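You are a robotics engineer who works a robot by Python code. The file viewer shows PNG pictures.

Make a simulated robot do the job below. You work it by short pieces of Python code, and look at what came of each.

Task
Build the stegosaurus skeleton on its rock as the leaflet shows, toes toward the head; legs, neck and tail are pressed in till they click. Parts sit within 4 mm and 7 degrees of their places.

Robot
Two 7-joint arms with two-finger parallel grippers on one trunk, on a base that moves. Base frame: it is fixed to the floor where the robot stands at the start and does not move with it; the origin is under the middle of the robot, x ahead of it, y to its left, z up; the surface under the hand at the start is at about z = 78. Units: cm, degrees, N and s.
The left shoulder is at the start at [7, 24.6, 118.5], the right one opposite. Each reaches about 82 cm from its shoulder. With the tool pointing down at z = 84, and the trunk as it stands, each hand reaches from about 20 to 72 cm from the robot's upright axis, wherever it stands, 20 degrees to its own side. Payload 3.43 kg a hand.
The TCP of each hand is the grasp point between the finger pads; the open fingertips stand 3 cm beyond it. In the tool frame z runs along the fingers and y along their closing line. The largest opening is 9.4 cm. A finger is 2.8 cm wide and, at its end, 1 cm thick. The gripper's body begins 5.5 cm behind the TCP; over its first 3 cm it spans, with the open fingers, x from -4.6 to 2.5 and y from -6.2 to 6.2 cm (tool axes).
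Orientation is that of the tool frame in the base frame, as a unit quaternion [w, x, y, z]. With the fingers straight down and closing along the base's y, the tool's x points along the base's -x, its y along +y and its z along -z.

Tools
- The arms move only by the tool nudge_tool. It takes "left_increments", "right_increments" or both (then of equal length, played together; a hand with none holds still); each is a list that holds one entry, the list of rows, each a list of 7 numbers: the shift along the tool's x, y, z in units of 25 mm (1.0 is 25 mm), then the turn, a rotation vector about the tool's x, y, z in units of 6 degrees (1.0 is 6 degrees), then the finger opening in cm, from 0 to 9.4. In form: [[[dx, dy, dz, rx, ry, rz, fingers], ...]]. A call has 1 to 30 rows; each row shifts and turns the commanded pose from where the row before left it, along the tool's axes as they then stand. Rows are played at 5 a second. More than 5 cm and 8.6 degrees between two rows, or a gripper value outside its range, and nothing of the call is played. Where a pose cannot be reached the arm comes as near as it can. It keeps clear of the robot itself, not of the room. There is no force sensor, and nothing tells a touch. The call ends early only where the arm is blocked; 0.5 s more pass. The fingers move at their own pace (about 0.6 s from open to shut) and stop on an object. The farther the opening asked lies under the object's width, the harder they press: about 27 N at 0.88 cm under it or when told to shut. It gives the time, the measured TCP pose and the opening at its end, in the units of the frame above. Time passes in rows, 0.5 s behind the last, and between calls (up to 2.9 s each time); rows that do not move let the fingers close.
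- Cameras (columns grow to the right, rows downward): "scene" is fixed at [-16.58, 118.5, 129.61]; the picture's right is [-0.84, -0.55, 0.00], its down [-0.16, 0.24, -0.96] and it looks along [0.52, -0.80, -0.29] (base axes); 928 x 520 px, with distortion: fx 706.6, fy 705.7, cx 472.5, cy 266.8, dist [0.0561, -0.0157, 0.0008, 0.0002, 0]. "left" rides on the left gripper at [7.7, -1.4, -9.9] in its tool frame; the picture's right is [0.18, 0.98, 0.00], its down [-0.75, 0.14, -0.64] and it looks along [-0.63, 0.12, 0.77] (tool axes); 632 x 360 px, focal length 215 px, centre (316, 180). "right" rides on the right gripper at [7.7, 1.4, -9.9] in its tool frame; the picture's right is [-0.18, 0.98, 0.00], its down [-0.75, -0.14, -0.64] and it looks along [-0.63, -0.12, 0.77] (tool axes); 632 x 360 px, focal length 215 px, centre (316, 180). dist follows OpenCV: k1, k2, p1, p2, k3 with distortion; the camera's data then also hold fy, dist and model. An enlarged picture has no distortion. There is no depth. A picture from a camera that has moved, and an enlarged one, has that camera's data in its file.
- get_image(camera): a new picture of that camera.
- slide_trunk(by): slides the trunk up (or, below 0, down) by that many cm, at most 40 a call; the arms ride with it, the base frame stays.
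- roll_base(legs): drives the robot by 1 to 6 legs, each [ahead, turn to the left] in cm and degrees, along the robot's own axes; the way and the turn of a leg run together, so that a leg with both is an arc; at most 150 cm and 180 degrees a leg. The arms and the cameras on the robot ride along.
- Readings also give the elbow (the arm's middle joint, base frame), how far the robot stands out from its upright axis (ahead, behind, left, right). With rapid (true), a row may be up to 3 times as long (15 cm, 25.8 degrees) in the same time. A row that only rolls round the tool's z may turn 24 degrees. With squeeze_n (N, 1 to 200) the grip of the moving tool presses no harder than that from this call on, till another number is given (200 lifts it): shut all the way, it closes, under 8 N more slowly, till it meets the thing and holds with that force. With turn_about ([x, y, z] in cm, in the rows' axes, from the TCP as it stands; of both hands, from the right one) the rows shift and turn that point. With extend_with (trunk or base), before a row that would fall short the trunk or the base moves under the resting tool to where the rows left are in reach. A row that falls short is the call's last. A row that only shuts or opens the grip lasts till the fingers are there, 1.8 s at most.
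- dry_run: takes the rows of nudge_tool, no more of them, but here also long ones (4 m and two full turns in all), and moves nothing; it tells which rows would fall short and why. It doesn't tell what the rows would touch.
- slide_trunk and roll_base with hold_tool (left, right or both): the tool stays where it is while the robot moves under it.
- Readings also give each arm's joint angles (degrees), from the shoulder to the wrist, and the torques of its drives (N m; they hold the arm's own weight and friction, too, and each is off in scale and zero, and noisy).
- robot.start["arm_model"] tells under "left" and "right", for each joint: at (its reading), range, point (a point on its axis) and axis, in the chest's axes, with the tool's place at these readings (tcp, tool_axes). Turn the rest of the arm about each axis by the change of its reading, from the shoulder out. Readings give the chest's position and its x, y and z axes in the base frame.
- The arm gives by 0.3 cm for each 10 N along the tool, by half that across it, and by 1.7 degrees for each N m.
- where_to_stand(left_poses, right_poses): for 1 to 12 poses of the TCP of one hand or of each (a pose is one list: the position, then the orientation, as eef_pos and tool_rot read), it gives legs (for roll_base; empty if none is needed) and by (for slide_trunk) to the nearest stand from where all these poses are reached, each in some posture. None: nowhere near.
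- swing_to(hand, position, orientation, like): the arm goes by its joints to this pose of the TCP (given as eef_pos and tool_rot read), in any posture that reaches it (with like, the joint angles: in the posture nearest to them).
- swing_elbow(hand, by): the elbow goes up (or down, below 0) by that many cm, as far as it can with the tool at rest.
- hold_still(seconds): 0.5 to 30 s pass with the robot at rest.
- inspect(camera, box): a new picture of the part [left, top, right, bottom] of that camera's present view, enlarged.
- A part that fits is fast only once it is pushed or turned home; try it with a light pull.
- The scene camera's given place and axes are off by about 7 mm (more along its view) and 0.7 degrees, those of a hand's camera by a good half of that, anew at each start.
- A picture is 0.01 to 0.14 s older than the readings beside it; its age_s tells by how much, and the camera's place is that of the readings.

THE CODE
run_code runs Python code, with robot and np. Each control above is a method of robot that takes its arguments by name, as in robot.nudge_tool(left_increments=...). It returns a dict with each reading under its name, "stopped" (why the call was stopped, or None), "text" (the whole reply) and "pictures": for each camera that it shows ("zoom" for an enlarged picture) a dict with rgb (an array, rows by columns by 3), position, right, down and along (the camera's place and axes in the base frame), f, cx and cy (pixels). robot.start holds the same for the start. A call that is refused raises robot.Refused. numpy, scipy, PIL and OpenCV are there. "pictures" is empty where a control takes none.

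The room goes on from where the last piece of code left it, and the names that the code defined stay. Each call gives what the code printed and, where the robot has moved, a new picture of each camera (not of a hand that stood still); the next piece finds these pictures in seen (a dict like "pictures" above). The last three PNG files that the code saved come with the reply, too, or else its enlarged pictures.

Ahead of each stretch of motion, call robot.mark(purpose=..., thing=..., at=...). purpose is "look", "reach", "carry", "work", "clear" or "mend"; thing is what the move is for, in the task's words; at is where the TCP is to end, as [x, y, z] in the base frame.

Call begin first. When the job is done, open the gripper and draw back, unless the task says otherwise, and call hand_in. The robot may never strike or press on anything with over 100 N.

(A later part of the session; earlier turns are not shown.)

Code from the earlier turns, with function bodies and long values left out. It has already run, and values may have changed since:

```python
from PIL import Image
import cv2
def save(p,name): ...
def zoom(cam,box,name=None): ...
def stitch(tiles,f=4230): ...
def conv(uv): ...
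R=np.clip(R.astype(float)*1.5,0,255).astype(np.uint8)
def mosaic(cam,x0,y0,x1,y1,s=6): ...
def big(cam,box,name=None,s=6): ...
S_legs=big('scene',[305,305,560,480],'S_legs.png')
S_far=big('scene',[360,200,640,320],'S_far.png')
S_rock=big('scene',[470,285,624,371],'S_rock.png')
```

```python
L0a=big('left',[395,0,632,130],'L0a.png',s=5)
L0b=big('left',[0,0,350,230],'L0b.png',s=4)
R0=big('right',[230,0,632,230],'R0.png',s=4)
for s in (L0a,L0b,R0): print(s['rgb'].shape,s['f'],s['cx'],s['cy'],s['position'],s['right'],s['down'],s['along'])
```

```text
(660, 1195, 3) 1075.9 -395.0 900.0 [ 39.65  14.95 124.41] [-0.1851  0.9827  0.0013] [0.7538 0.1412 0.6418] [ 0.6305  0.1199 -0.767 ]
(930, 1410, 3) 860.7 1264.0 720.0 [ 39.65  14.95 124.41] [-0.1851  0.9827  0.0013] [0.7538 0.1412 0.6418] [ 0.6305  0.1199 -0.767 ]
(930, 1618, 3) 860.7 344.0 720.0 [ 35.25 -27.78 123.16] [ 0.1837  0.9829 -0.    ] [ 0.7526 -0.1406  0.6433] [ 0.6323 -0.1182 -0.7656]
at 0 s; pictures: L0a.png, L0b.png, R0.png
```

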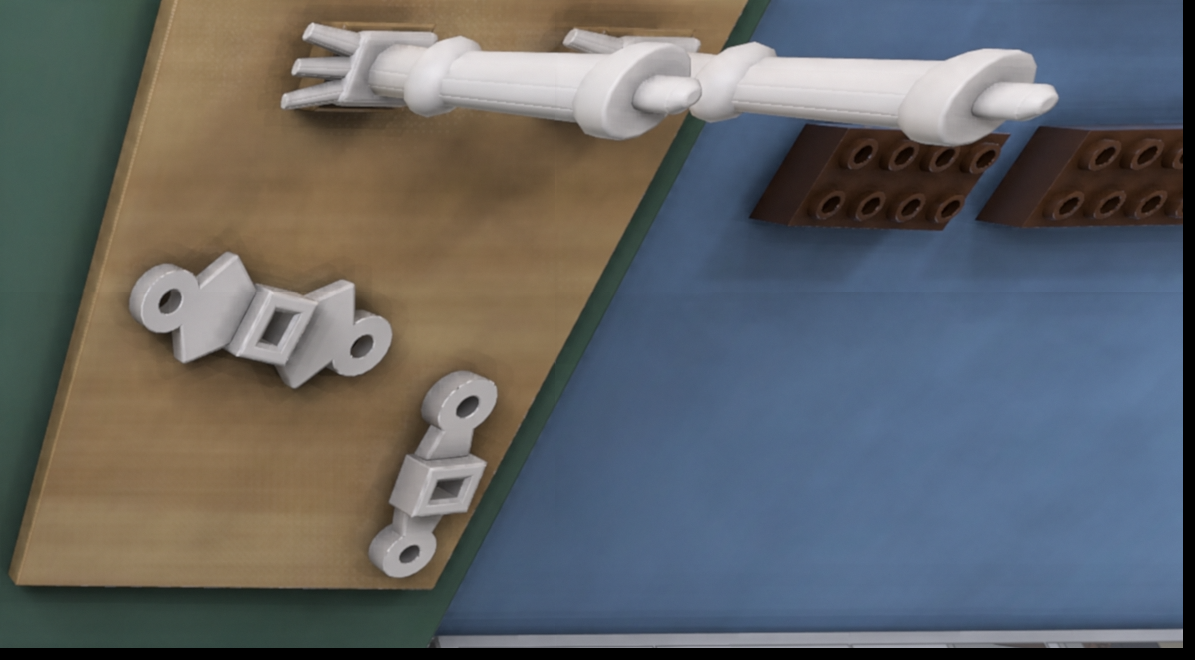

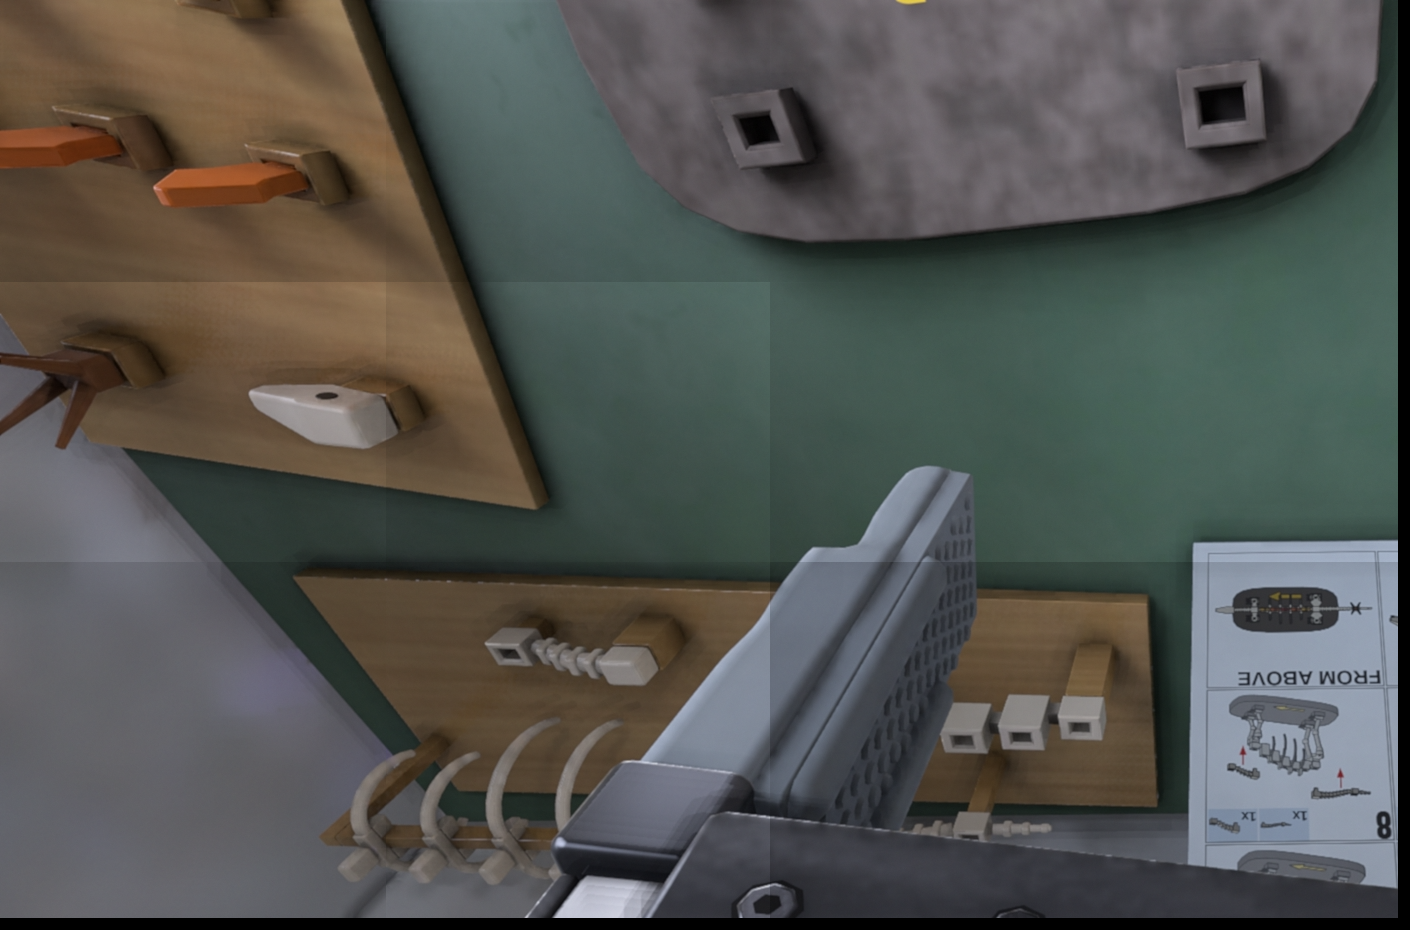

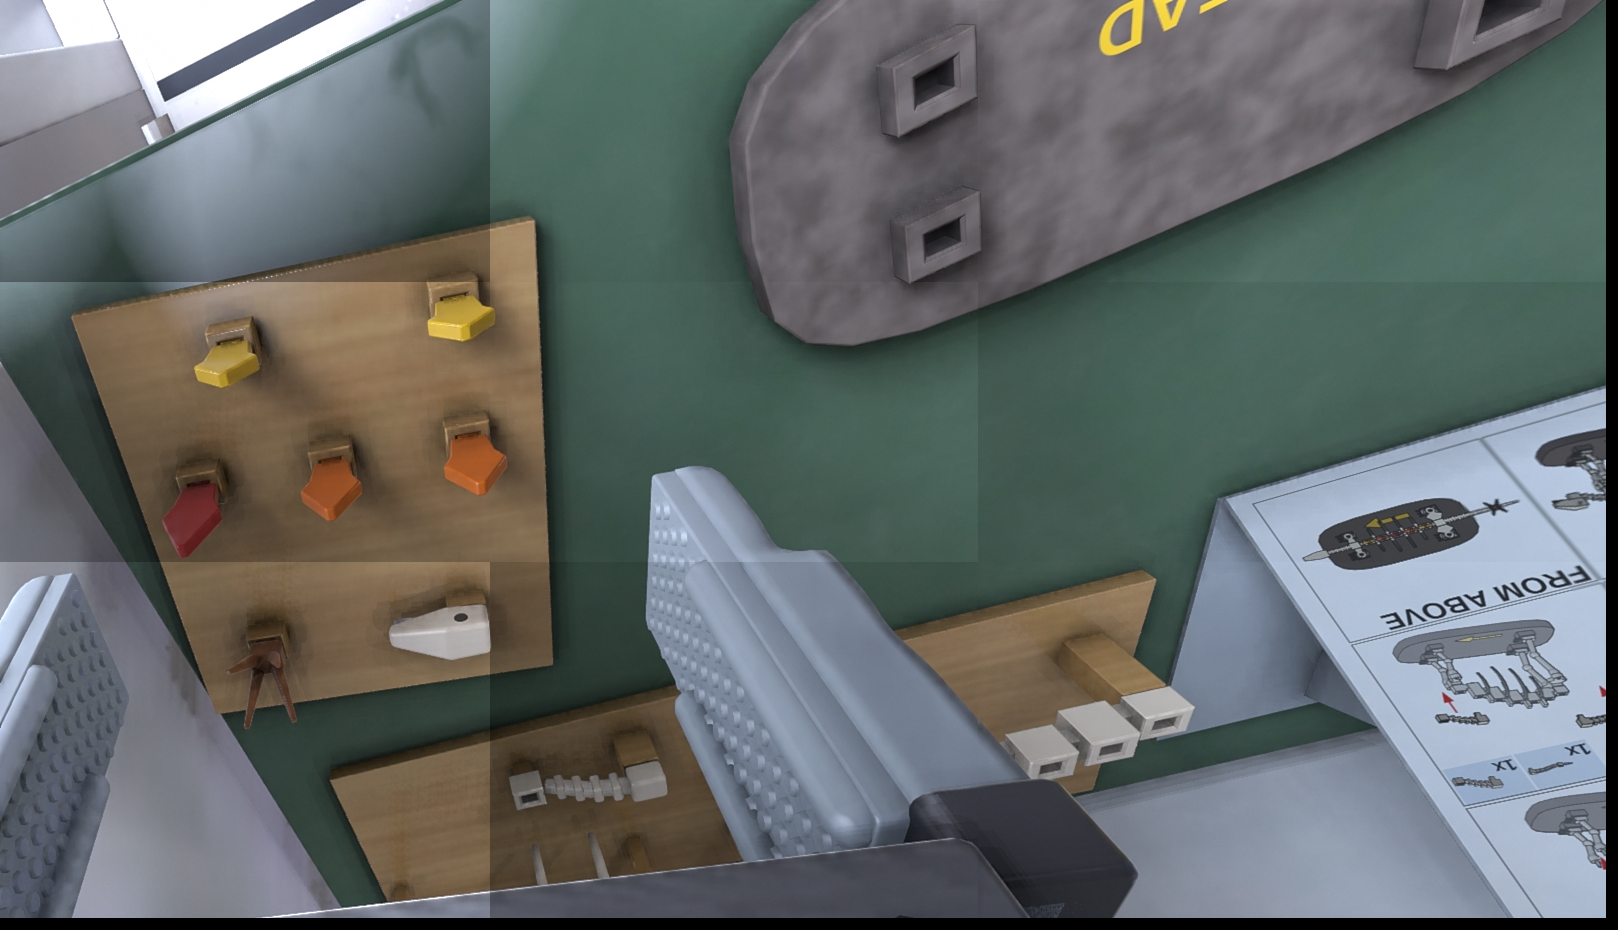

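```python
from scipy.spatial.transform import Rotation as Rot
from scipy.optimize import least_squares
np.set_printoptions(precision=3,suppress=True,linewidth=150)
def Rc(p): return np.array([p['right'],p['down'],p['along']]).T
def ray(p,u,v):
    d=Rc(p)@np.array([(u-p['cx'])/p['f'],(v-p['cy'])/p['f'],1.0]); return np.array(p['position'],float),d/np.linalg.norm(d)
def tri(*obs):
    A=np.zeros((3,3));b=np.zeros(3);rs=[]
    for p,u,v in obs:
        o,d=ray(p,u,v);M=np.eye(3)-np.outer(d,d);A+=M;b+=M@o;rs.append((o,M))
    X=np.linalg.solve(A,b)
    return X,[round(float(np.linalg.norm(M@(X-o))),2) for o,M in rs]
def onz(p,u,v,z):
    o,d=ray(p,u,v);return o+d*(z-o[2])/d[2]
for n,o in dict(A=[(S_legs,457,414),(L0a,18,584)],B=[(S_legs,52,732),(L0a,433,588)],
  hipn=[(S_legs,597,600),(L0a,362,345)],hipc=[(S_legs,695,509),(L0a,279,327)],
  sh1=[(S_legs,185,648),(L0a,409,553)],sh2=[(S_legs,414,680),(L0a,468,405)],
  hl1=[(S_legs,802,203),(L0a,1052,97)],hl2=[(S_legs,959,76),(L0a,696,91)],
  sHF=[(S_rock,281,275),(L0b,1222,104)],sFF=[(S_rock,443,78),(L0b,757,128),(R0,942,237)],sFN=[(S_rock,616,93),(R0,935,77)],
  T2a=[(S_far,819,439),(L0b,540,509),(R0,553,664)],T2b=[(S_far,1388,541),(R0,534,221)],T2c=[(S_far,1605,396),(R0,73,319)],
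  T3a=[(S_far,861,325),(L0b,294,576),(R0,331,779)],
  spH=[(S_far,222,447),(L0b,1081,724),(R0,1167,720)],neckS=[(S_far,679,319),(L0b,508,653),(R0,529,797)],
  red=[(S_far,1373,197),(R0,184,553)],rib4=[(S_far,550,56),(L0b,352,872)]).items():
    print(n,*tri(*o))
S_fing=big('scene',[450,80,650,180],'S_fing.png')
L0f=big('left',[130,100,480,290],'L0f.png',s=4)
R0f=big('right',[150,100,520,290],'R0f.png',s=4)
```

```text
A [55.489 36.509 78.813] [0.32, 0.32]
B [52.432 55.021 78.508] [0.23, 0.23]
hipn [43.935 44.714 79.92 ] [0.27, 0.27]
hipc [43.86  40.771 80.785] [0.28, 0.28]
sh1 [50.91  51.902 79.769] [0.19, 0.19]
sh2 [45.132 50.185 79.847] [0.23, 0.23]
hl1 [35.036 47.881 93.617] [0.17, 0.17]
hl2 [36.414 39.62  93.738] [0.23, 0.23]
sHF [42.765 13.736 81.599] [0.42, 0.42]
sFF [47.122 -4.591 82.047] [0.73, 0.28, 0.47]
sFN [41.182 -6.228 82.089] [0.56, 0.56]
T2a [ 68.386 -20.976  79.694] [0.84, 0.33, 0.54]
T2b [ 43.582 -21.139  79.638] [0.73, 0.73]
T2c [ 43.582 -42.749  79.812] [0.81, 0.81]
T3a [ 75.536 -36.446  79.82 ] [0.82, 0.34, 0.48]
spH [72.817 10.639 86.826] [0.51, 0.06, 0.55]
neckS [ 76.526 -23.329  82.968] [0.75, 0.3, 0.48]
red [ 52.357 -38.668  88.106] [0.65, 0.65]
rib4 [ 87.192 -29.878  91.526] [0.4, 0.4]
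at 0 s; pictures: S_fing.png, L0f.png, R0f.png
```

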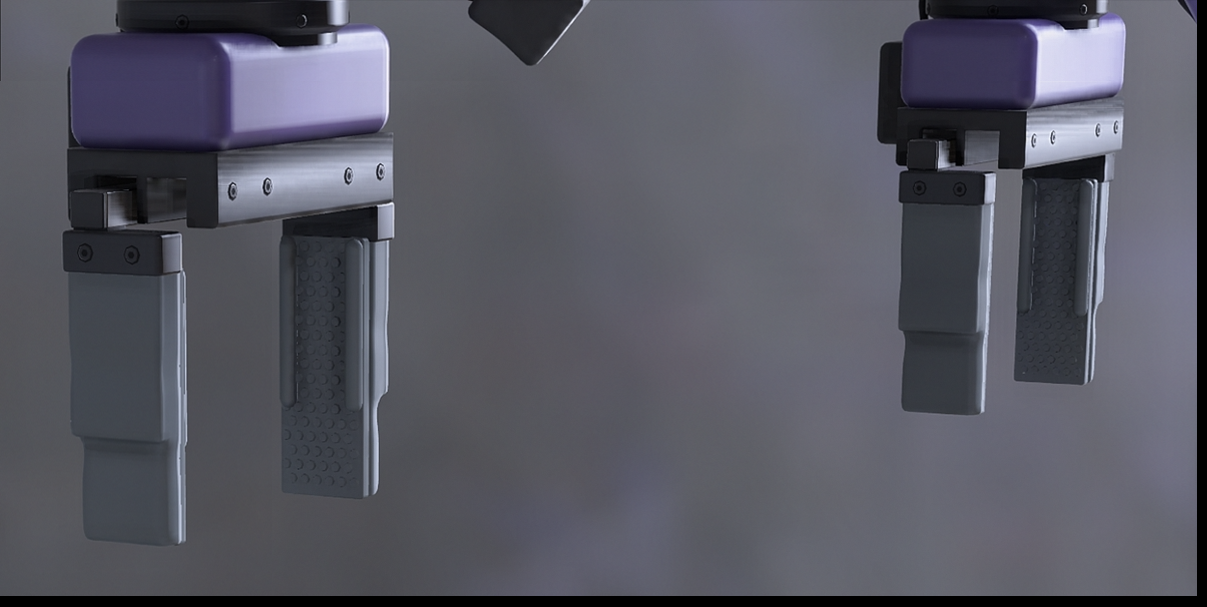

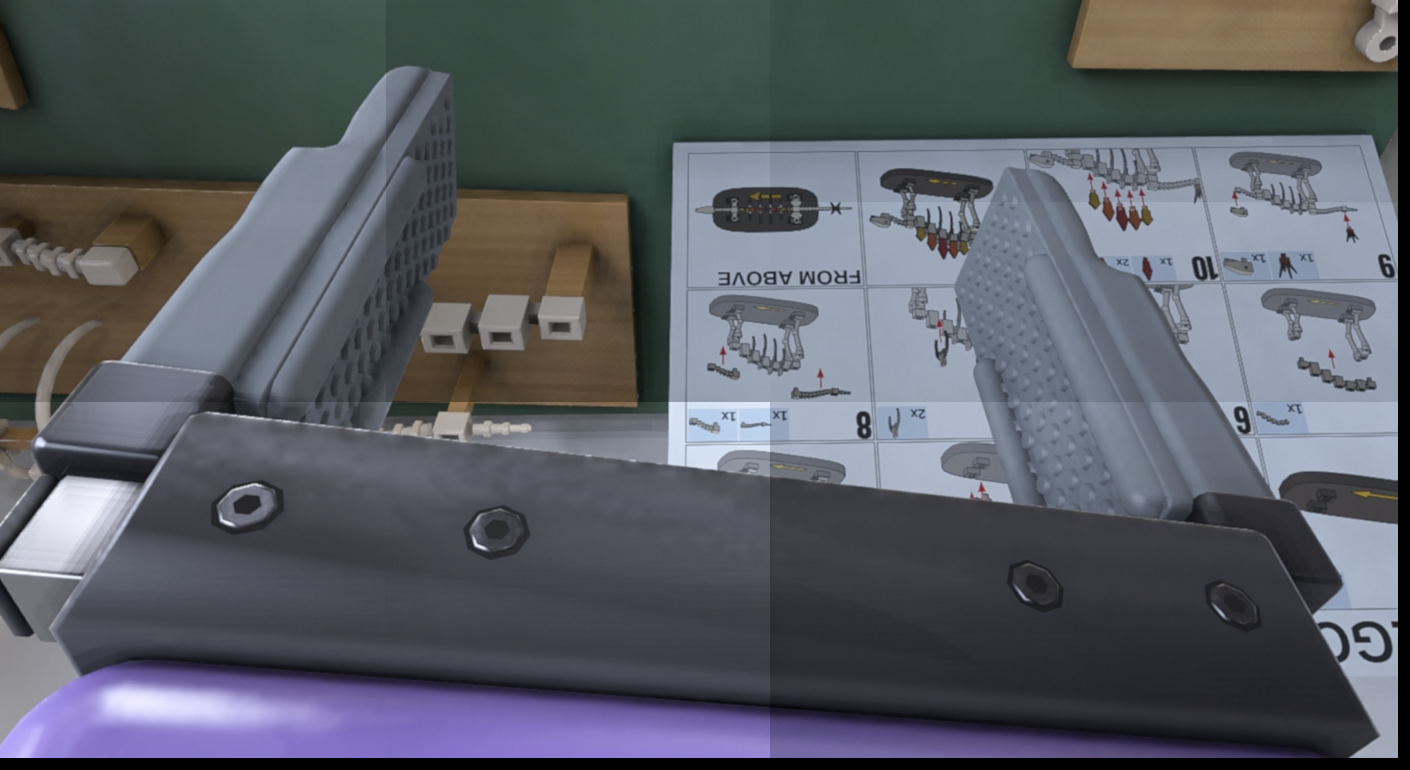

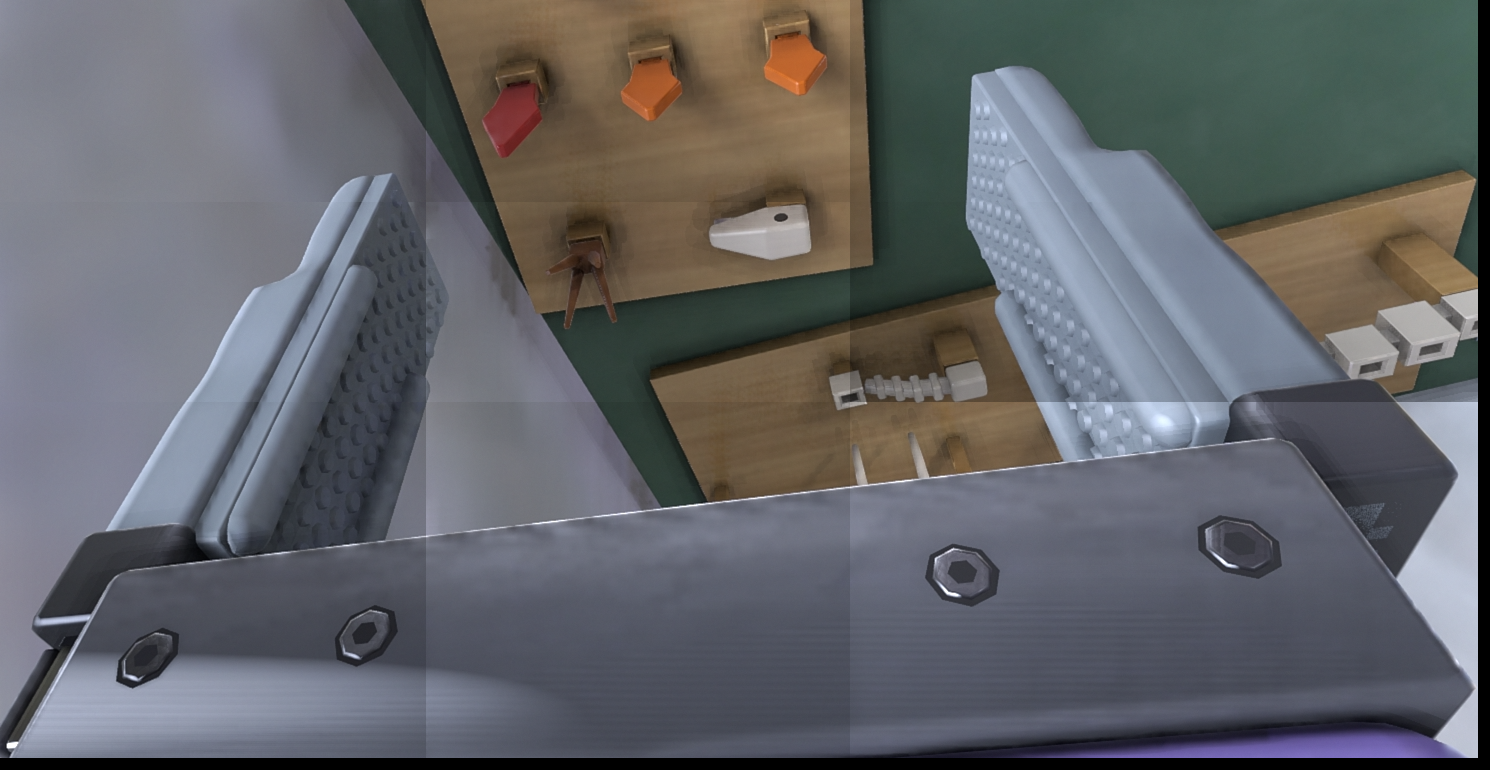

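```python
import scipy.sparse as sp
def rv(v): return Rot.from_rotvec(np.radians(v)).as_matrix()
def orth(M):
    u,_,vt=np.linalg.svd(M); return u@vt
RD=np.diag([-1.,1,-1])
def mk(sg):
    r=np.array([sg*0.1844,0.9828,0]); a=np.array([-0.6314,sg*0.119,0.7663]); a/=np.linalg.norm(a); r-=a*(r@a); r/=np.linalg.norm(r)
    return np.array([7.7,-sg*1.4,-9.9]),np.array([r,np.cross(a,r),a]).T
MOUNT={'left':mk(1),'right':mk(-1)}
SC=(np.array([-16.58,118.5,129.61]),orth(Rc(S_legs)))
POSE={'L0':(np.array([47.39,16.35,114.5]),RD.copy()),'R0':(np.array([42.86,-29.04,113.24]),RD.copy())}
V={}
def addview(name,p,cam,pose=None):
    p['cam']=cam;p['pose']=pose;p['name']=name;V[name]=p;return p
for n in ['S_legs','S_far','S_rock','S_fing']: addview(n,globals()[n],'scene')
for n in ['L0a','L0b','L0f']: addview(n,globals()[n],'left','L0')
for n in ['R0','R0f']: addview(n,globals()[n],'right','R0')
OBS=[]   # (view, point, u, v, sigma)
def ob(pt,*lst,s=2.0):
    for v,u,w in lst:
        for o in [o for o in OBS if o[0]==v and o[1]==pt]: OBS.remove(o)
        OBS.append((v,pt,u,w,s))
# tool points: name 'T:<pose>:<feature>'
def toolpt(feat,g):
    a,b,xs,zs,w,zt,yo=g
    if feat[0]=='s': return np.array([xs,{'s1':-a,'s2':-b,'s3':b,'s4':a}[feat],zs])
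    # fingertip corners f<+/-y><n/f>[:opening]
    q=feat.split('@'); op=float(q[1]) if len(q)>1 else 9.39
    return np.array([w if feat[2]=='n' else -w,(op/2+yo)*(1 if feat[1]=='+' else -1),zt])
G0=np.array([4.3,2.5,2.4,-6.6,1.25,3.0,0.0]);GS=np.array([2,2,1,2,0.3,0.1,0.15])
for f,uv in zip(['s1','s2','s3','s4','f-n','f-f','f+n','f+f'],[(247,507),(497,531),(1035,586),(1233,605),(451,74),(456,216),(1011,168),(955,290)]): ob('T:L0:'+f,('L0f',*uv),s=2 if f[0]=='s' else 3)
for f,uv in zip(['s1','s2','s3','s4','f-n','f-f','f+n','f+f'],[(148,657),(366,635),(962,573),(1239,546),(391,174),(447,298),(973,76),(966,222)]): ob('T:R0:'+f,('R0f',*uv),s=2 if f[0]=='s' else 3)
for f,uv in zip(['s4','s3','s2','s1','f-f','f-n'],[(233,190),(267,185),(348,176),(381,171),(282,492),(363,499)]): ob('T:L0:'+f,('S_fing',*uv))
for f,uv in zip(['s4','s3','s2','s1','f-f','f-n'],[(1034,140),(1053,137),(1098,130),(1116,127),(1014,380),(1085,385)]): ob('T:R0:'+f,('S_fing',*uv))
ob('T1A',('S_legs',457,414),('L0a',18,584));ob('T1B',('S_legs',52,732),('L0a',433,588))
ob('T1C',('S_legs',1139,981));ob('T1D',('S_legs',1414,592))
ob('hipn',('S_legs',597,600),('L0a',362,345));ob('hipc',('S_legs',695,509),('L0a',279,327))
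ob('sh1',('S_legs',185,648),('L0a',409,553));ob('sh2',('S_legs',414,680),('L0a',468,405));ob('shc',('S_legs',299,632),('L0a',449,488))
ob('hl1',('S_legs',802,205),('L0a',1052,97));ob('hl2',('S_legs',959,78),('L0a',696,91))
ob('sHF',('S_rock',281,275),('L0b',1222,104));ob('sFF',('S_rock',443,78),('L0b',757,128),('R0',942,237));ob('sFN',('S_rock',616,93),('R0',935,77))
ob('sHN',('S_rock',543,301))
ob('T2a',('S_far',819,439),('L0b',540,509),('R0',553,664));ob('T2b',('S_far',1388,541),('R0',534,221));ob('T2c',('S_far',1605,396),('R0',73,319))
ob('T3a',('S_far',861,325),('L0b',294,576),('R0',331,779));ob('T3b',('L0b',1149,596),('R0',1155,579))
ob('spH',('S_far',222,447),('L0b',1081,724),('R0',1167,720));ob('neckS',('S_far',679,319),('L0b',508,653),('R0',529,797))
ob('sp1',('S_far',268,394),('L0b',1021,736),('R0',1113,748));ob('sp2',('S_far',313,360),('L0b',964,740),('R0',1051,767))
ob('eye',('S_far',1027,357),('L0b',327,395),('R0',461,618))
ob('red',('S_far',1373,197),('R0',184,553),s=3)
SAMEZ=[['T1A','T1B','T1C','T1D','T2a','T2b','T2c','T3a','T3b'],['sHF','sFF','sFN','sHN'],['sh1','sh2','hipn'],['hl1','hl2']]
ZG={'T1C':79,'T1D':79,'sHN':81.8}
CAL=dict(scene=np.zeros(6),left=np.zeros(6),right=np.zeros(6),g=G0.copy(),pose={},pts={})
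def handpose(pid,C=None):
    C=C or CAL
    t,Rm=POSE[pid]; d=C['pose'].get(pid,np.zeros(6)); return t+d[:3],rv(d[3:])@Rm
def campose(p,C=None):
    C=C or CAL
    d=C[p['cam']]
    if p['cam']=='scene': return SC[0]+SC[1]@d[:3],SC[1]@rv(d[3:])
    t,Rm=handpose(p['pose'],C); mt,mR=MOUNT[p['cam']]
    return t+Rm@(mt+d[:3]),Rm@mR@rv(d[3:])
def proj(p,X,C=None):
    t,Rm=campose(p,C); q=(np.asarray(X,float)-t)@Rm
    return np.stack([p['f']*q[...,0]/q[...,2]+p['cx'],p['f']*q[...,1]/q[...,2]+p['cy']],-1)
def ray(p,u,v):
    if isinstance(p,str): p=V[p]
    t,Rm=campose(p); d=Rm@np.array([(u-p['cx'])/p['f'],(v-p['cy'])/p['f'],1.0]); return t,d/np.linalg.norm(d)
PSIG={}
def BA(verbose=True,thr=2.0):
    pts=sorted({o[1] for o in OBS if not o[1].startswith('T:')})
    poses=sorted({V[o[0]]['pose'] for o in OBS if V[o[0]]['pose']}|{o[1].split(':')[1] for o in OBS if o[1].startswith('T:')})
    for n in pts:
        if n not in CAL['pts']:
            oo=[(V[o[0]],o[2],o[3]) for o in OBS if o[1]==n]
            CAL['pts'][n]=tri(*oo)[0] if len(oo)>1 else onz(*oo[0],ZG.get(n,80))
    x0=np.concatenate([CAL['scene'],CAL['left'],CAL['right'],CAL['g']]+[CAL['pose'].get(q,np.zeros(6)) for q in poses]+[CAL['pts'][n] for n in pts])
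    def un(x):
        C=dict(scene=x[:6],left=x[6:12],right=x[12:18],g=x[18:25]);k=25
        C['pose']={q:x[k+6*i:k+6*i+6] for i,q in enumerate(poses)};k+=6*len(poses)
        C['pts']={n:x[k+3*i:k+3*i+3] for i,n in enumerate(pts)};return C
    def res(x):
        C=un(x);r=[];cp={}
        for v,n,u,w,s in OBS:
            if n.startswith('T:'):
                _,pid,f=n.split(':');t,Rm=handpose(pid,C);X=t+Rm@toolpt(f,C['g'])
            else: X=C['pts'][n]
            p=V[v]
            if v not in cp: cp[v]=campose(p,C)
            t,Rm=cp[v];q=(X-t)@Rm
            r+=[(p['f']*q[0]/q[2]+p['cx']-u)/s,(p['f']*q[1]/q[2]+p['cy']-w)/s]
        r+=list(C['scene']/[.6,.6,1.2,.6,.6,.6])+list(C['left']/.35)+list(C['right']/.35)+list((C['g']-G0)/GS)
        for q in poses: r+=list(C['pose'][q]/PSIG.get(q,[.06,.06,.06,.12,.12,.12]))
        for grp in SAMEZ:
            z=np.array([C['pts'][n][2] for n in grp if n in C['pts']]); r+=list((z-z.mean())/0.03)
        return np.array(r)
    s=least_squares(res,x0,loss='soft_l1',f_scale=1.5)
    C=un(s.x); CAL['pose'].update(C.pop('pose'));CAL['pts'].update(C.pop('pts'));CAL.update(C)
    r=res(s.x)
    cov=np.linalg.inv(s.jac.T@s.jac); sd=un(np.sqrt(np.diag(cov))); CAL['sd']=sd
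    if verbose:
        print('rms',np.sqrt(np.mean(r[:2*len(OBS)]**2)))
        for k in ['scene','left','right','g']: print(k,CAL[k],sd[k])
        for i,o in enumerate(OBS):
            if np.hypot(*r[2*i:2*i+2])>thr: print('  out',o,r[2*i:2*i+2]*o[4])
BA(thr=1.5)
print(CAL['pose'])
for n,X in CAL['pts'].items(): print(n,X,CAL['sd']['pts'][n])
for c in ['left','right']: print(robot.start['pictures'][c]['position'])
```

```text
rms 0.4112010338097847
scene [ 0.095  0.045  0.126  0.015 -0.354  0.628] [0.26  0.214 0.487 0.088 0.116 0.125]
left [ 0.405  0.031 -0.461 -0.083  0.462  0.384] [0.063 0.025 0.113 0.172 0.126 0.105]
right [ 0.143 -0.302  0.079  0.273  0.023 -0.075] [0.062 0.025 0.111 0.18  0.128 0.105]
g [ 3.947  2.164  2.456 -6.395  1.387  3.02   0.127] [0.035 0.02  0.045 0.104 0.02  0.095 0.031]
  out ('L0b', 'T3b', 1149, 596, 2.0) [-1.472  4.933]
  out ('R0', 'T3b', 1155, 579, 2.0) [ 0.47  -3.454]
{'L0': array([-0.008, -0.004,  0.002,  0.07 , -0.015,  0.008]), 'R0': array([ 0.008,  0.005, -0.002,  0.012,  0.037, -0.049])}
T1A [55.521 37.327 79.141] [0.142 0.161 0.167]
T1B [52.303 55.923 79.13 ] [0.155 0.216 0.166]
T1C [24.771 51.186 79.136] [0.171 0.224 0.168]
T1D [28.071 32.533 79.136] [0.144 0.215 0.168]
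T2a [ 68.717 -20.912  79.138] [0.182 0.141 0.168]
T2b [ 43.83  -20.985  79.133] [0.117 0.118 0.166]
T2c [ 43.911 -42.861  79.14 ] [0.13  0.179 0.167]
T3a [ 76.041 -36.636  79.137] [0.228 0.198 0.168]
T3b [68.773 13.715 79.134] [0.268 0.155 0.168]
eye [ 62.144 -26.416  82.246] [0.154 0.147 0.18 ]
hipc [43.807 41.664 81.162] [0.134 0.161 0.166]
hipn [43.862 45.627 80.353] [0.14  0.175 0.164]
hl1 [34.772 48.919 93.958] [0.137 0.176 0.135]
hl2 [36.221 40.564 93.957] [0.12  0.144 0.135]
neckS [ 76.976 -23.338  82.432] [0.207 0.162 0.196]
red [ 52.81  -38.855  87.409] [0.167 0.203 0.204]
sFF [47.174 -4.314 81.679] [0.11  0.094 0.156]
sFN [41.361 -5.91  81.681] [0.117 0.108 0.157]
sHF [42.845 14.418 81.681] [0.113 0.102 0.158]
sHN [35.179 12.133 81.68 ] [0.141 0.211 0.159]
sh1 [50.818 52.817 80.347] [0.149 0.204 0.164]
sh2 [45.031 51.112 80.356] [0.146 0.194 0.163]
shc [47.889 51.91  81.182] [0.145 0.198 0.165]
sp1 [73.689  7.789 87.594] [0.164 0.123 0.171]
sp2 [74.19   4.605 87.963] [0.164 0.12  0.171]
spH [73.169 11.009 86.562] [0.167 0.127 0.174]
[ 39.65  14.95 124.41]
[ 35.25 -27.78 123.16]
at 0 s; pictures: none, as the robot has not moved
```

```python
P=CAL['pts']
def onz(p,u,v,z):
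    o,d=ray(p,u,v);return o+d*(z-o[2])/d[2]
def onvert(p,u,v,xy):
    o,d=ray(p,u,v); t=((np.array(xy[:2])-o[:2])@d[:2])/(d[:2]@d[:2]); X=o+d*t
    return X
def onplane(p,u,v,X0,n):
    o,d=ray(p,u,v);n=np.array(n,float);return o+d*((np.array(X0)-o)@n)/(d@n)
for nm,uv in dict(coltop=(803,262),colbotfront=(803,312),colL=(762,275),colR=(847,275),pinL=(787,240),pinR=(818,240),tip=(802,202),knee=(832,505),ankle=(815,705)).items(): print(nm,onvert(S_legs,*uv,P['hl1']))
zt=79.135
for nm,b,t in [('H1',(835,838),(835,775)),('H2',(986,668),(986,611)),('F1',(1080,887),(1080,826)),('F2',(1217,710),(1217,654))]:
    X=onz(S_legs,*b,zt);print(nm,X,onvert(S_legs,*t,X))
print('H1 base',onz(S_legs,745,818,zt),onz(S_legs,890,779,zt))
print('H2 base',onz(S_legs,901,651,zt))
print('F1 base',onz(S_legs,995,867,zt),onz(S_legs,1124,833,zt))
print('F2 base',onz(S_legs,1136,694,zt),onz(S_legs,1253,666,zt))
print('tray bottom',onvert(S_legs,1139,1025,P['T1C']),onvert(S_legs,52,773,P['T1B']))
s0=robot.start['pictures']['scene']
def und(u,v):
    K=np.array([[706.6,0,472.5],[0,705.7,266.8],[0,0,1]]);q=cv2.undistortPoints(np.array([[[u,v]]],float),K,np.array([0.0561,-0.0157,0.0008,0.0002,0]))[0,0];return q
SN=dict(cam='scene',pose=None,f=1,cx=0,cy=0)
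for nm,uv in dict(tabNL=(520,492),tabNR=(651,268),tabFR=(435,247),leafBL=(285,430),leafBR=(417,327)).items(): print(nm,onz(SN,*und(*uv),78))
print('tabFR',onz(S_far,445,282,78),'wall',onz(R0,340,905,78),onz(R0,100,530,78))
for nm,(a,b) in dict(TR=((345,193),(0,0)),TL=((180,243),(0,0))).items(): pass
print('leaf',onz(L0f,674,143,78.5),onz(L0f,1372,135,78.5))
print('leaf top',onplane(SN,*und(345,193),onz(L0f,674,143,78.5),[-np.sin(np.radians(9)),np.cos(np.radians(9)),0]))
```

```text
coltop [34.8   48.939 92.615]
colbotfront [34.825 48.958 91.419]
colL [35.527 49.49  92.342]
colR [34.02  48.375 92.274]
pinL [35.072 49.142 93.152]
pinR [34.523 48.736 93.128]
tip [34.789 48.931 94.04 ]
knee [34.397 48.644 86.693]
ankle [34.806 48.943 81.691]
H1 [33.622 49.923 79.135] [33.591 49.9   80.736]
H2 [35.07  41.538 79.135] [35.053 41.526 80.679]
F1 [27.823 48.71  79.135] [27.814 48.705 80.659]
F2 [29.248 40.32  79.135] [29.251 40.322 80.626]
H1 base [35.87  50.311 79.135] [34.049 47.122 79.135]
H2 base [37.319 41.934 79.135]
F1 base [29.874 49.02  79.135] [28.192 46.258 79.135]
F2 base [31.295 40.688 79.135] [29.598 37.997 79.135]
tray bottom [24.774 51.188 78.063] [52.346 55.97  78.01 ]
tabNL [20.678 52.182 78.   ]
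tabNR [ 40.011 -47.988  78.   ]
tabFR [ 98.816 -36.773  78.   ]
leafBL [56.838 57.02  78.   ]
leafBR [65.349 14.948 78.   ]
tabFR [ 98.884 -36.509  78.   ] wall [ 91.247 -38.851  78.   ] [ 55.227 -46.036  78.   ]
leaf [64.629 16.031 78.5  ] [56.601 57.268 78.5  ]
leaf top [ 79.219  18.342 104.268]
at 0 s; pictures: none, as the robot has not moved
```

```python
def Rof(e): return rv([0,0,e[0]])@RD@rv([0,e[1],0])@rv([e[2],0,0])
CMD={'left':np.array([47.39,16.35,114.5,0,0,0,9.4]),'right':np.array([42.86,-29.04,113.24,0,0,0,9.4])}
def W(p=None,yaw=None,g=None,v=3.5,pitch=None,roll=None,dz=None,n=None,d=None): return dict(p=p,yaw=yaw,g=g,v=v,pitch=pitch,roll=roll,dz=dz,n=n,d=d)
def plan(hand,wps,smooth=2.0,start=None):
    S=[(CMD[hand] if start is None else start).copy()];T=[0.]
    for w in wps:
        s=S[-1].copy()
        if w['p'] is not None: s[:3]=w['p']
        if w['dz'] is not None: s[2]+=w['dz']
        if w['d'] is not None: s[:3]+=np.array(w['d'])
        for k,i in (('yaw',3),('pitch',4),('roll',5),('g',6)):
            if w[k] is not None: s[i]=w[k]
        ang=np.degrees(Rot.from_matrix(Rof(S[-1][3:6]).T@Rof(s[3:6])).magnitude()); ang=max(ang,np.linalg.norm(s[3:6]-S[-1][3:6]))
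        t=max(np.linalg.norm(s[:3]-S[-1][:3])/w['v'],ang/7.8,w['n'] or 0,0.3)
        S.append(s);T.append(T[-1]+t)
    S=np.array(S);T=np.array(T);N=int(np.ceil(T[-1]+smooth-1e-6));T=T*(N-smooth)/T[-1]
    out=[]
    for k in range(1,N+1):
        tt=k-np.linspace(0,smooth,21) if smooth>0 else np.array([k])
        out.append([np.interp(tt,T,S[:,i]).mean() for i in range(7)])
    out=np.array(out);out[-1]=S[-1]
    return out
def torows(s0,path):
    rows=[];p=s0[:3];Rm=Rof(s0[3:6])
    for s in path:
        R2=Rof(s[3:6]);d=Rm.T@(s[:3]-p)/2.5;r=np.degrees(Rot.from_matrix(Rm.T@R2).as_rotvec())/6
        rows.append([float(x) for x in list(d)+list(r)]+[float(np.clip(s[6],0,9.4))]);p=s[:3];Rm=R2
    return rows
def qR(q): return Rot.from_quat([q[1],q[2],q[3],q[0]]).as_matrix()
LOG=[];LAST={}
def report(r,hand):
    c=CMD[hand];e=np.array(r[hand+'_eef_pos'])-c[:3];dr=np.degrees(Rot.from_matrix(qR(r[hand+'_tool_rot'])@Rof(c[3:6]).T).as_rotvec())
    s=f"{hand} t={r['time_s']} cmd {c} read-cmd {e} rot {dr} grip {r[hand+'_grip_width']}"
    if hand in r.get('pictures',{}):
        p=r['pictures'][hand];Rt=orth(Rc(p))@MOUNT[hand][1].T;tt=p['position']-Rt@MOUNT[hand][0]
        s+=f"\n   cam-cmd {tt-c[:3]} rot {np.degrees(Rot.from_matrix(Rt@Rof(c[3:6]).T).as_rotvec())}"
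    s+=f"\n   q {r[hand+'_joint angles']} tq {r[hand+'_joint torques']} elbow {r[hand+'_elbow']} chest {r['chest position']} stopped {r['stopped']}"
    print(s)
def play(hand,path,quiet=False,**kw):
    for i in range(0,len(path),30):
        pp=path[i:i+30];rows=torows(CMD[hand],pp)
        r=robot.nudge_tool(**{hand+'_increments':[rows]},**kw)
        CMD[hand]=pp[-1].copy();LAST[hand]=r;LAST['any']=r;LOG.append((hand,CMD[hand].copy(),{k:v for k,v in r.items() if k!='pictures'}))
        if r['stopped']:
            print(r['text']);report(r,hand);raise RuntimeError('stopped')
    if not quiet: report(r,hand)
    return r
def go(hand,*wps,smooth=2.0,quiet=False,**kw): return play(hand,plan(hand,wps,smooth),quiet=quiet,**kw)
def dry(hand,*wps,start=None):
    pa=plan(hand,wps);print(len(pa),'rows');r=robot.dry_run(**{hand+'_increments':[torows(CMD[hand],pa[:30])]});print(r['text'])
def mark(purpose,thing,at): robot.mark(purpose=purpose,thing=thing,at=[round(float(x),2) for x in at])
H2=P['hl2'].copy()
wps=[W([H2[0],H2[1],101.5],yaw=-80.1,g=4.5),W([H2[0],H2[1],99.0],v=1.5)]
dry('left',*wps)
mark('reach','hind leg',[H2[0],H2[1],93.7])
r=go('left',*wps)
print(r['text'])
```

```text
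14 rows
every row is in reach
left t=3.5 cmd [ 36.221  40.564  99.    -80.1     0.      0.      4.5  ] read-cmd [ 0.109 -0.024 -0.12 ] rot [-0.133 -0.337 -0.083] grip 4.53
   q [150.4, 107.7, 35.1, 127.5, -54.1, -128.1, -7.5] tq [6.96, -7.39, 3.71, -0.59, -0.22, 0.26, -0.15] elbow [5.95, 52.51, 111.23] chest [-0.02, 0.06, 118.53] stopped None
time_s: 3.5
left_eef_pos: [36.33, 40.54, 98.88]
left_tool_rot: [0.003, 0.644, 0.765, 0.001]
left_grip_width: 4.53
left_joint angles: [150.4, 107.7, 35.1, 127.5, -54.1, -128.1, -7.5]
left_joint torques: [6.96, -7.39, 3.71, -0.59, -0.22, 0.26, -0.15]
left_elbow: [5.95, 52.51, 111.23]
right_eef_pos: [42.87, -28.89, 113.22]
right_tool_rot: [0.0, 0.0, 1.0, -0.001]
right_grip_width: 9.38
right_joint angles: [169.5, -19.2, -18.1, 115.2, 44.8, -73.6, -6.7]
right_joint torques: [9.3, 0.86, -3.29, -6.35, 0.03, -0.04, -0.06]
right_elbow: [14.81, -16.41, 145.25]
left joints allow a turn about the tool's z of: [180.0, -180.0]
trunk travel left (down, up): [-76.5, 7.5]
robot x, y, heading: [-0.05, -0.12, 0.1]
stands out: [47.7, 27.2, 60.0, 35.2]
chest position: [-0.02, 0.06, 118.53]
chest axes: [[1.0, 0.0001, -0.0001], [-0.0001, 1.0, -0.0002], [0.0001, 0.0002, 1.0]]
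at 3 s; pictures: scene, left
```

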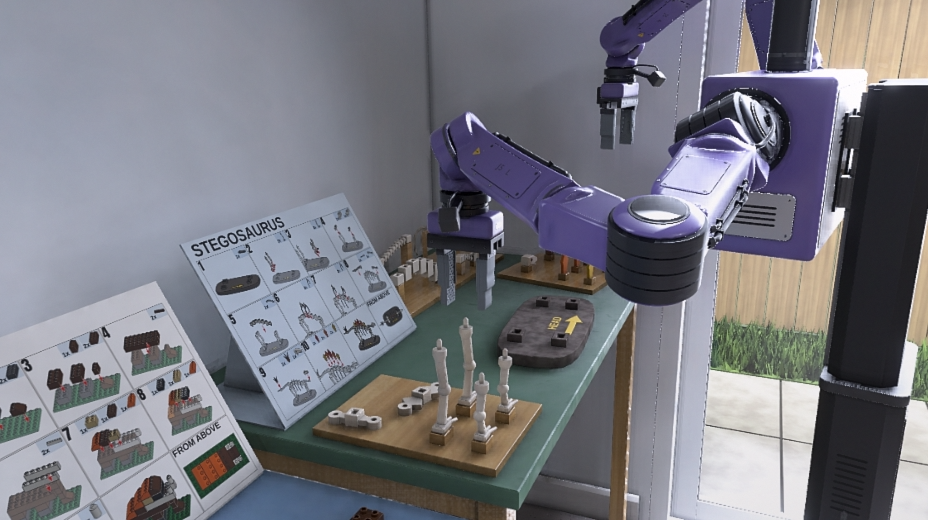

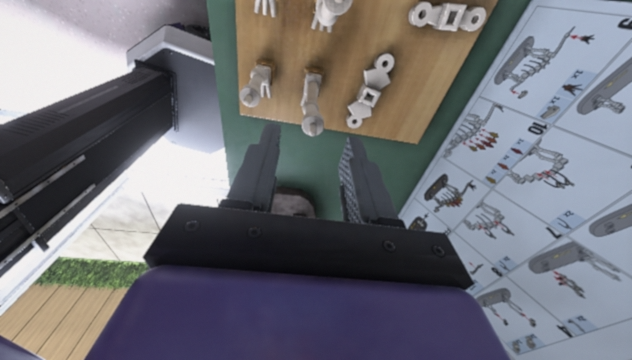

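```python
def campose_given(hand,p):
    Rt=orth(Rc(p))@MOUNT[hand][1].T;return p['position']-Rt@MOUNT[hand][0],Rt
def newpose(hand,pid):
    c=CMD[hand];POSE[pid]=(c[:3].copy(),Rof(c[3:6]))
    p=robot.get_image(camera=hand)['pictures'][hand];tt,Rt=campose_given(hand,p)
    print(pid,'cam-cmd',tt-c[:3],np.degrees(Rot.from_matrix(Rt@Rof(c[3:6]).T).as_rotvec()))
def shot(name,cam,box,pose=None,s=6,gain=1.0):
    p=big(cam,box,s=s);addview(name,p,cam,pose)
    im=p['rgb'] if gain==1 else np.clip(255*(p['rgb']/255.)**(1/gain),0,255).astype(np.uint8)
    Image.fromarray(im).save(name+'.png');print(name,p['rgb'].shape);return p
newpose('left','L1')
shot('L1a','left',[220,0,500,160],'L1',s=5)
shot('S1a','scene',[400,220,554,380],gain=1.3)
for n in ['T1A','T1D','hipn','hipc','sh1','sh2','shc','hl2','hl1']: print(n,proj(V['L1a'],P[n]))
def tp(pid,f):
    t,Rm=handpose(pid);return t+Rm@toolpt(f,CAL['g'])
for f in ['s1','s2','s3','s4','f-n@4.53','f+n@4.53','f-f@4.53','f+f@4.53']: print(f,proj(V['S1a'],tp('L1',f)),proj(V['L1a'],tp('L1',f)))
```

```text
L1 cam-cmd [-0.142 -0.033  0.053] [-0.051 -0.354 -0.117]
L1a (810, 1410, 3)
S1a (966, 939, 3)
T1A [987.697 721.9  ]
T1D [104.611 573.004]
hipn [827.046 325.227]
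hipc [750.277 490.085]
sh1 [1279.28   106.728]
sh2 [1012.11    82.007]
shc [1162.502   99.494]
hl2 [459.833 671.711]
hl1 [595.23  -18.383]
s1 [504.434 160.459] [-140.96  1132.645]
s2 [430.531 153.115] [ 170.762 1164.245]
s3 [255.581 135.73 ] [ 843.9   1232.484]
s4 [185.246 128.741] [1091.667 1257.601]
f-n@4.53 [463.144 536.484] [300.587 623.446]
f+n@4.53 [276.31  510.889] [646.108 680.999]
f-f@4.53 [508.971 499.018] [285.837 793.209]
f+f@4.53 [325.779 474.711] [595.693 838.552]
at 3 s; pictures: L1a.png, S1a.png
```

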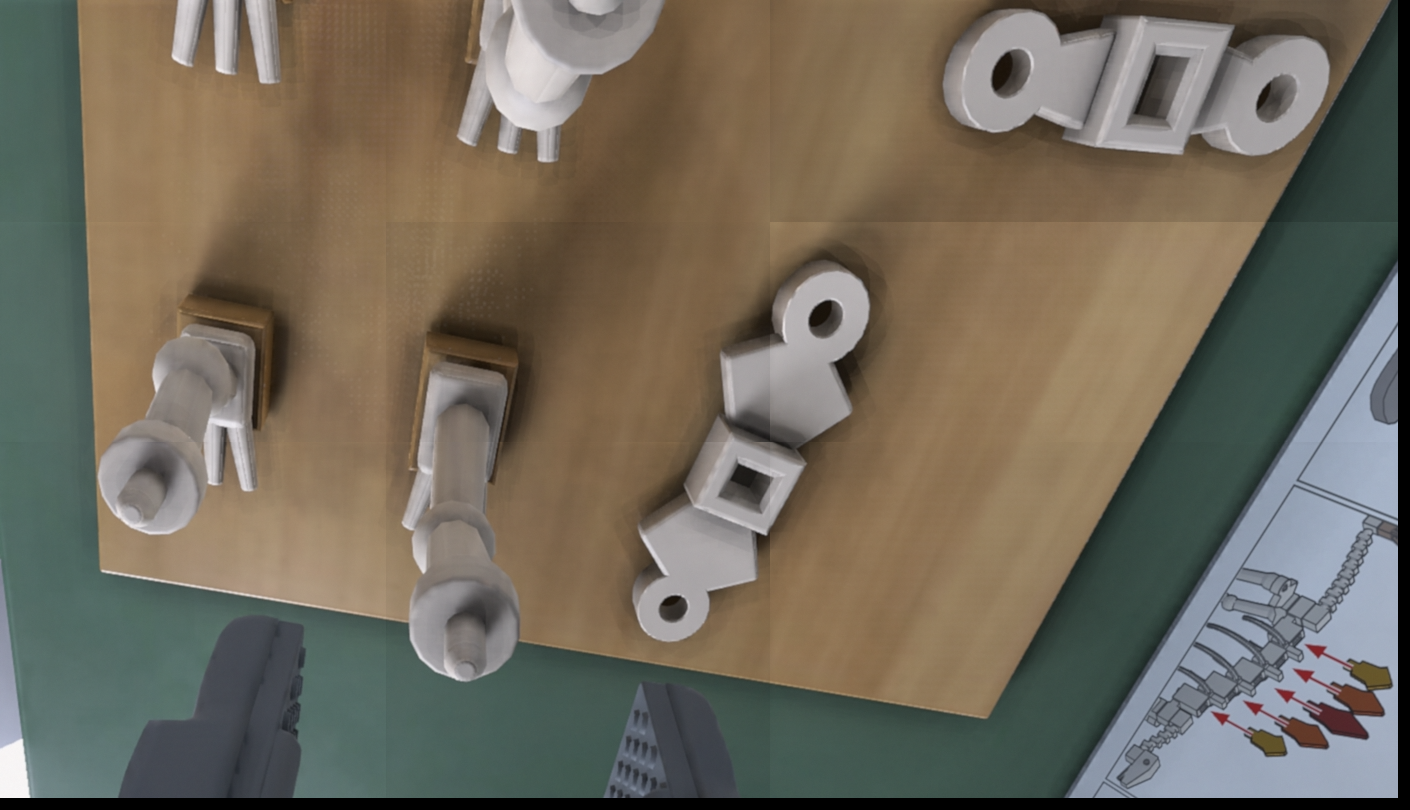

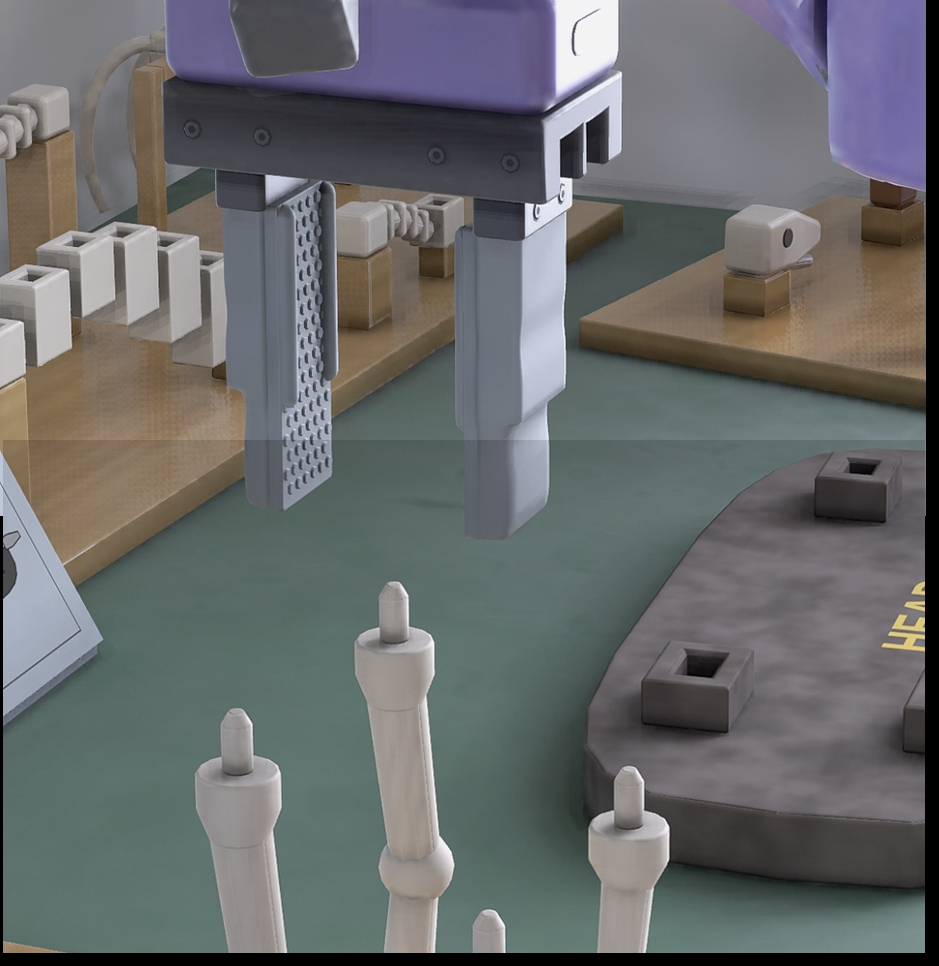

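```python
def newpose(hand,pid,wc=1.0):
    c=CMD[hand];r=robot.get_image(camera=hand);p=r['pictures'][hand];tt,Rt=campose_given(hand,p)
    rr=LAST.get('any',robot.start);tr=np.array(rr[hand+'_eef_pos']);Rr=qR(rr[hand+'_tool_rot'])
    POSE[pid]=((wc*c[:3]+tt+tr)/(2+wc),orth(Rt+Rr))
    PSIG[pid]=[.06,.06,.06,.06,.06,.06]
    print(pid,'cam-cmd',tt-c[:3],'read-cmd',tr-c[:3],'rot',np.degrees(Rot.from_matrix(POSE[pid][1]@Rof(c[3:6]).T).as_rotvec()))
newpose('left','L1')
for n,uv in dict(T1A=(988,717),T1D=(101,571),hipn=(825,317),hipf=(672,607),hipc=(745,483),sh1=(1276,97),sh2=(1012,73),shc=(1163,87),hl2=(466,669),fl2=(130,515)).items(): ob(n,('L1a',*uv))
ob('fl2',('S_legs',1194,262));ob('fl1',('S_legs',1054,406));ob('hipf',('L0a',170,301),('S_legs',790,477))
SAMEZ[2].append('hipf');SAMEZ.append(['fl1','fl2']);SAMEZ.append(['hipc','shc']);ZG['fl1']=90.5
for f,uv in zip(['s4','s3','s2','s1','f+n@4.53','f-n@4.53'],[(192,129),(262,137),(436,155),(510,162),(284,510),(466,537)]): ob('T:L1:'+f,('S1a',*uv))
ob('T:L1:f-n@4.53',('L1a',303,625),s=3);ob('T:L1:f+n@4.53',('L1a',642,683),s=3)
BA(thr=1.5)
P=CAL['pts']
print(handpose('L1')[0]-CMD['left'][:3],CAL['pose'])
for n in ['hl1','hl2','fl1','fl2','sHF','sHN','sFF','sFN','hipn','hipc','hipf','sh1','shc','sh2','T1A','T1B','T1C','T1D']: print(n,P[n],CAL['sd']['pts'][n])
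```

```text
L1 cam-cmd [-0.142 -0.033  0.053] read-cmd [ 0.109 -0.024 -0.12 ] rot [-0.092 -0.345 -0.1  ]
rms 0.44600051398910556
scene [-0.014 -0.006  0.006 -0.023 -0.319  0.595] [0.162 0.15  0.251 0.058 0.076 0.066]
left [ 0.372  0.029 -0.449 -0.007  0.522  0.438] [0.043 0.019 0.103 0.11  0.09  0.085]
right [ 0.112 -0.308  0.092  0.333  0.032 -0.081] [0.043 0.022 0.102 0.138 0.122 0.101]
g [ 3.936  2.157  2.445 -6.386  1.375  3.02   0.102] [0.022 0.014 0.032 0.099 0.018 0.095 0.02 ]
  out ('L0b', 'T3b', 1149, 596, 2.0) [-1.403  4.887]
  out ('R0', 'T3b', 1155, 579, 2.0) [ 0.426 -3.494]
[-0.039 -0.038 -0.026] {'L0': array([ 0.022,  0.008,  0.005,  0.032, -0.016, -0.009]), 'R0': array([ 0.005,  0.011, -0.001,  0.033,  0.048, -0.052]), 'L1': array([-0.028, -0.019, -0.004,  0.002, -0.017, -0.005])}
hl1 [34.794 48.98  93.951] [0.073 0.088 0.112]
hl2 [36.266 40.615 93.954] [0.061 0.066 0.112]
fl1 [28.934 47.946 90.165] [0.125 0.17  0.132]
fl2 [30.374 39.552 90.165] [0.067 0.075 0.125]
sHF [42.841 14.457 81.65 ] [0.077 0.087 0.124]
sHN [35.176 12.159 81.65 ] [0.117 0.197 0.127]
sFF [47.159 -4.276 81.648] [0.08  0.087 0.124]
sFN [41.341 -5.874 81.65 ] [0.091 0.102 0.124]
hipn [43.86  45.696 80.322] [0.073 0.079 0.124]
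hipc [43.777 41.719 81.138] [0.075 0.078 0.125]
hipf [43.808 37.682 80.325] [0.072 0.076 0.124]
sh1 [50.819 52.868 80.311] [0.082 0.09  0.124]
shc [47.9   52.008 81.147] [0.078 0.087 0.125]
sh2 [45.057 51.177 80.326] [0.076 0.085 0.124]
T1A [55.565 37.366 79.102] [0.091 0.086 0.127]
T1B [52.323 55.991 79.091] [0.096 0.107 0.126]
T1C [24.79  51.224 79.096] [0.101 0.128 0.128]
T1D [28.077 32.559 79.097] [0.075 0.087 0.126]
at 3 s; pictures: none, as the robot has not moved
```

```python
gp=np.array([36.30,40.65,93.2])
mark('reach','hind leg',gp)
go('left',W([gp[0],gp[1],96],v=2,g=3.6),W(gp,v=1.5),quiet=True)
go('left',W(g=0,n=1),smooth=0)
shot('S2a','scene',[400,300,554,430],gain=1.2)
```

```text
left t=5.7 cmd [ 36.3   40.65  93.2  -80.1    0.     0.     0.  ] read-cmd [-0.02  0.05 -0.04] rot [ 0.014 -0.161 -0.083] grip 1.7
   q [150.8, 111.3, 25.9, 125.8, -67.5, -119.1, -15.0] tq [6.79, -7.57, 3.66, 0.47, -0.18, 0.22, -0.18] elbow [4.78, 52.23, 109.18] chest [-0.03, 0.05, 118.53] stopped None
S2a (787, 939, 3)
at 6 s; pictures: scene, left, S2a.png
```

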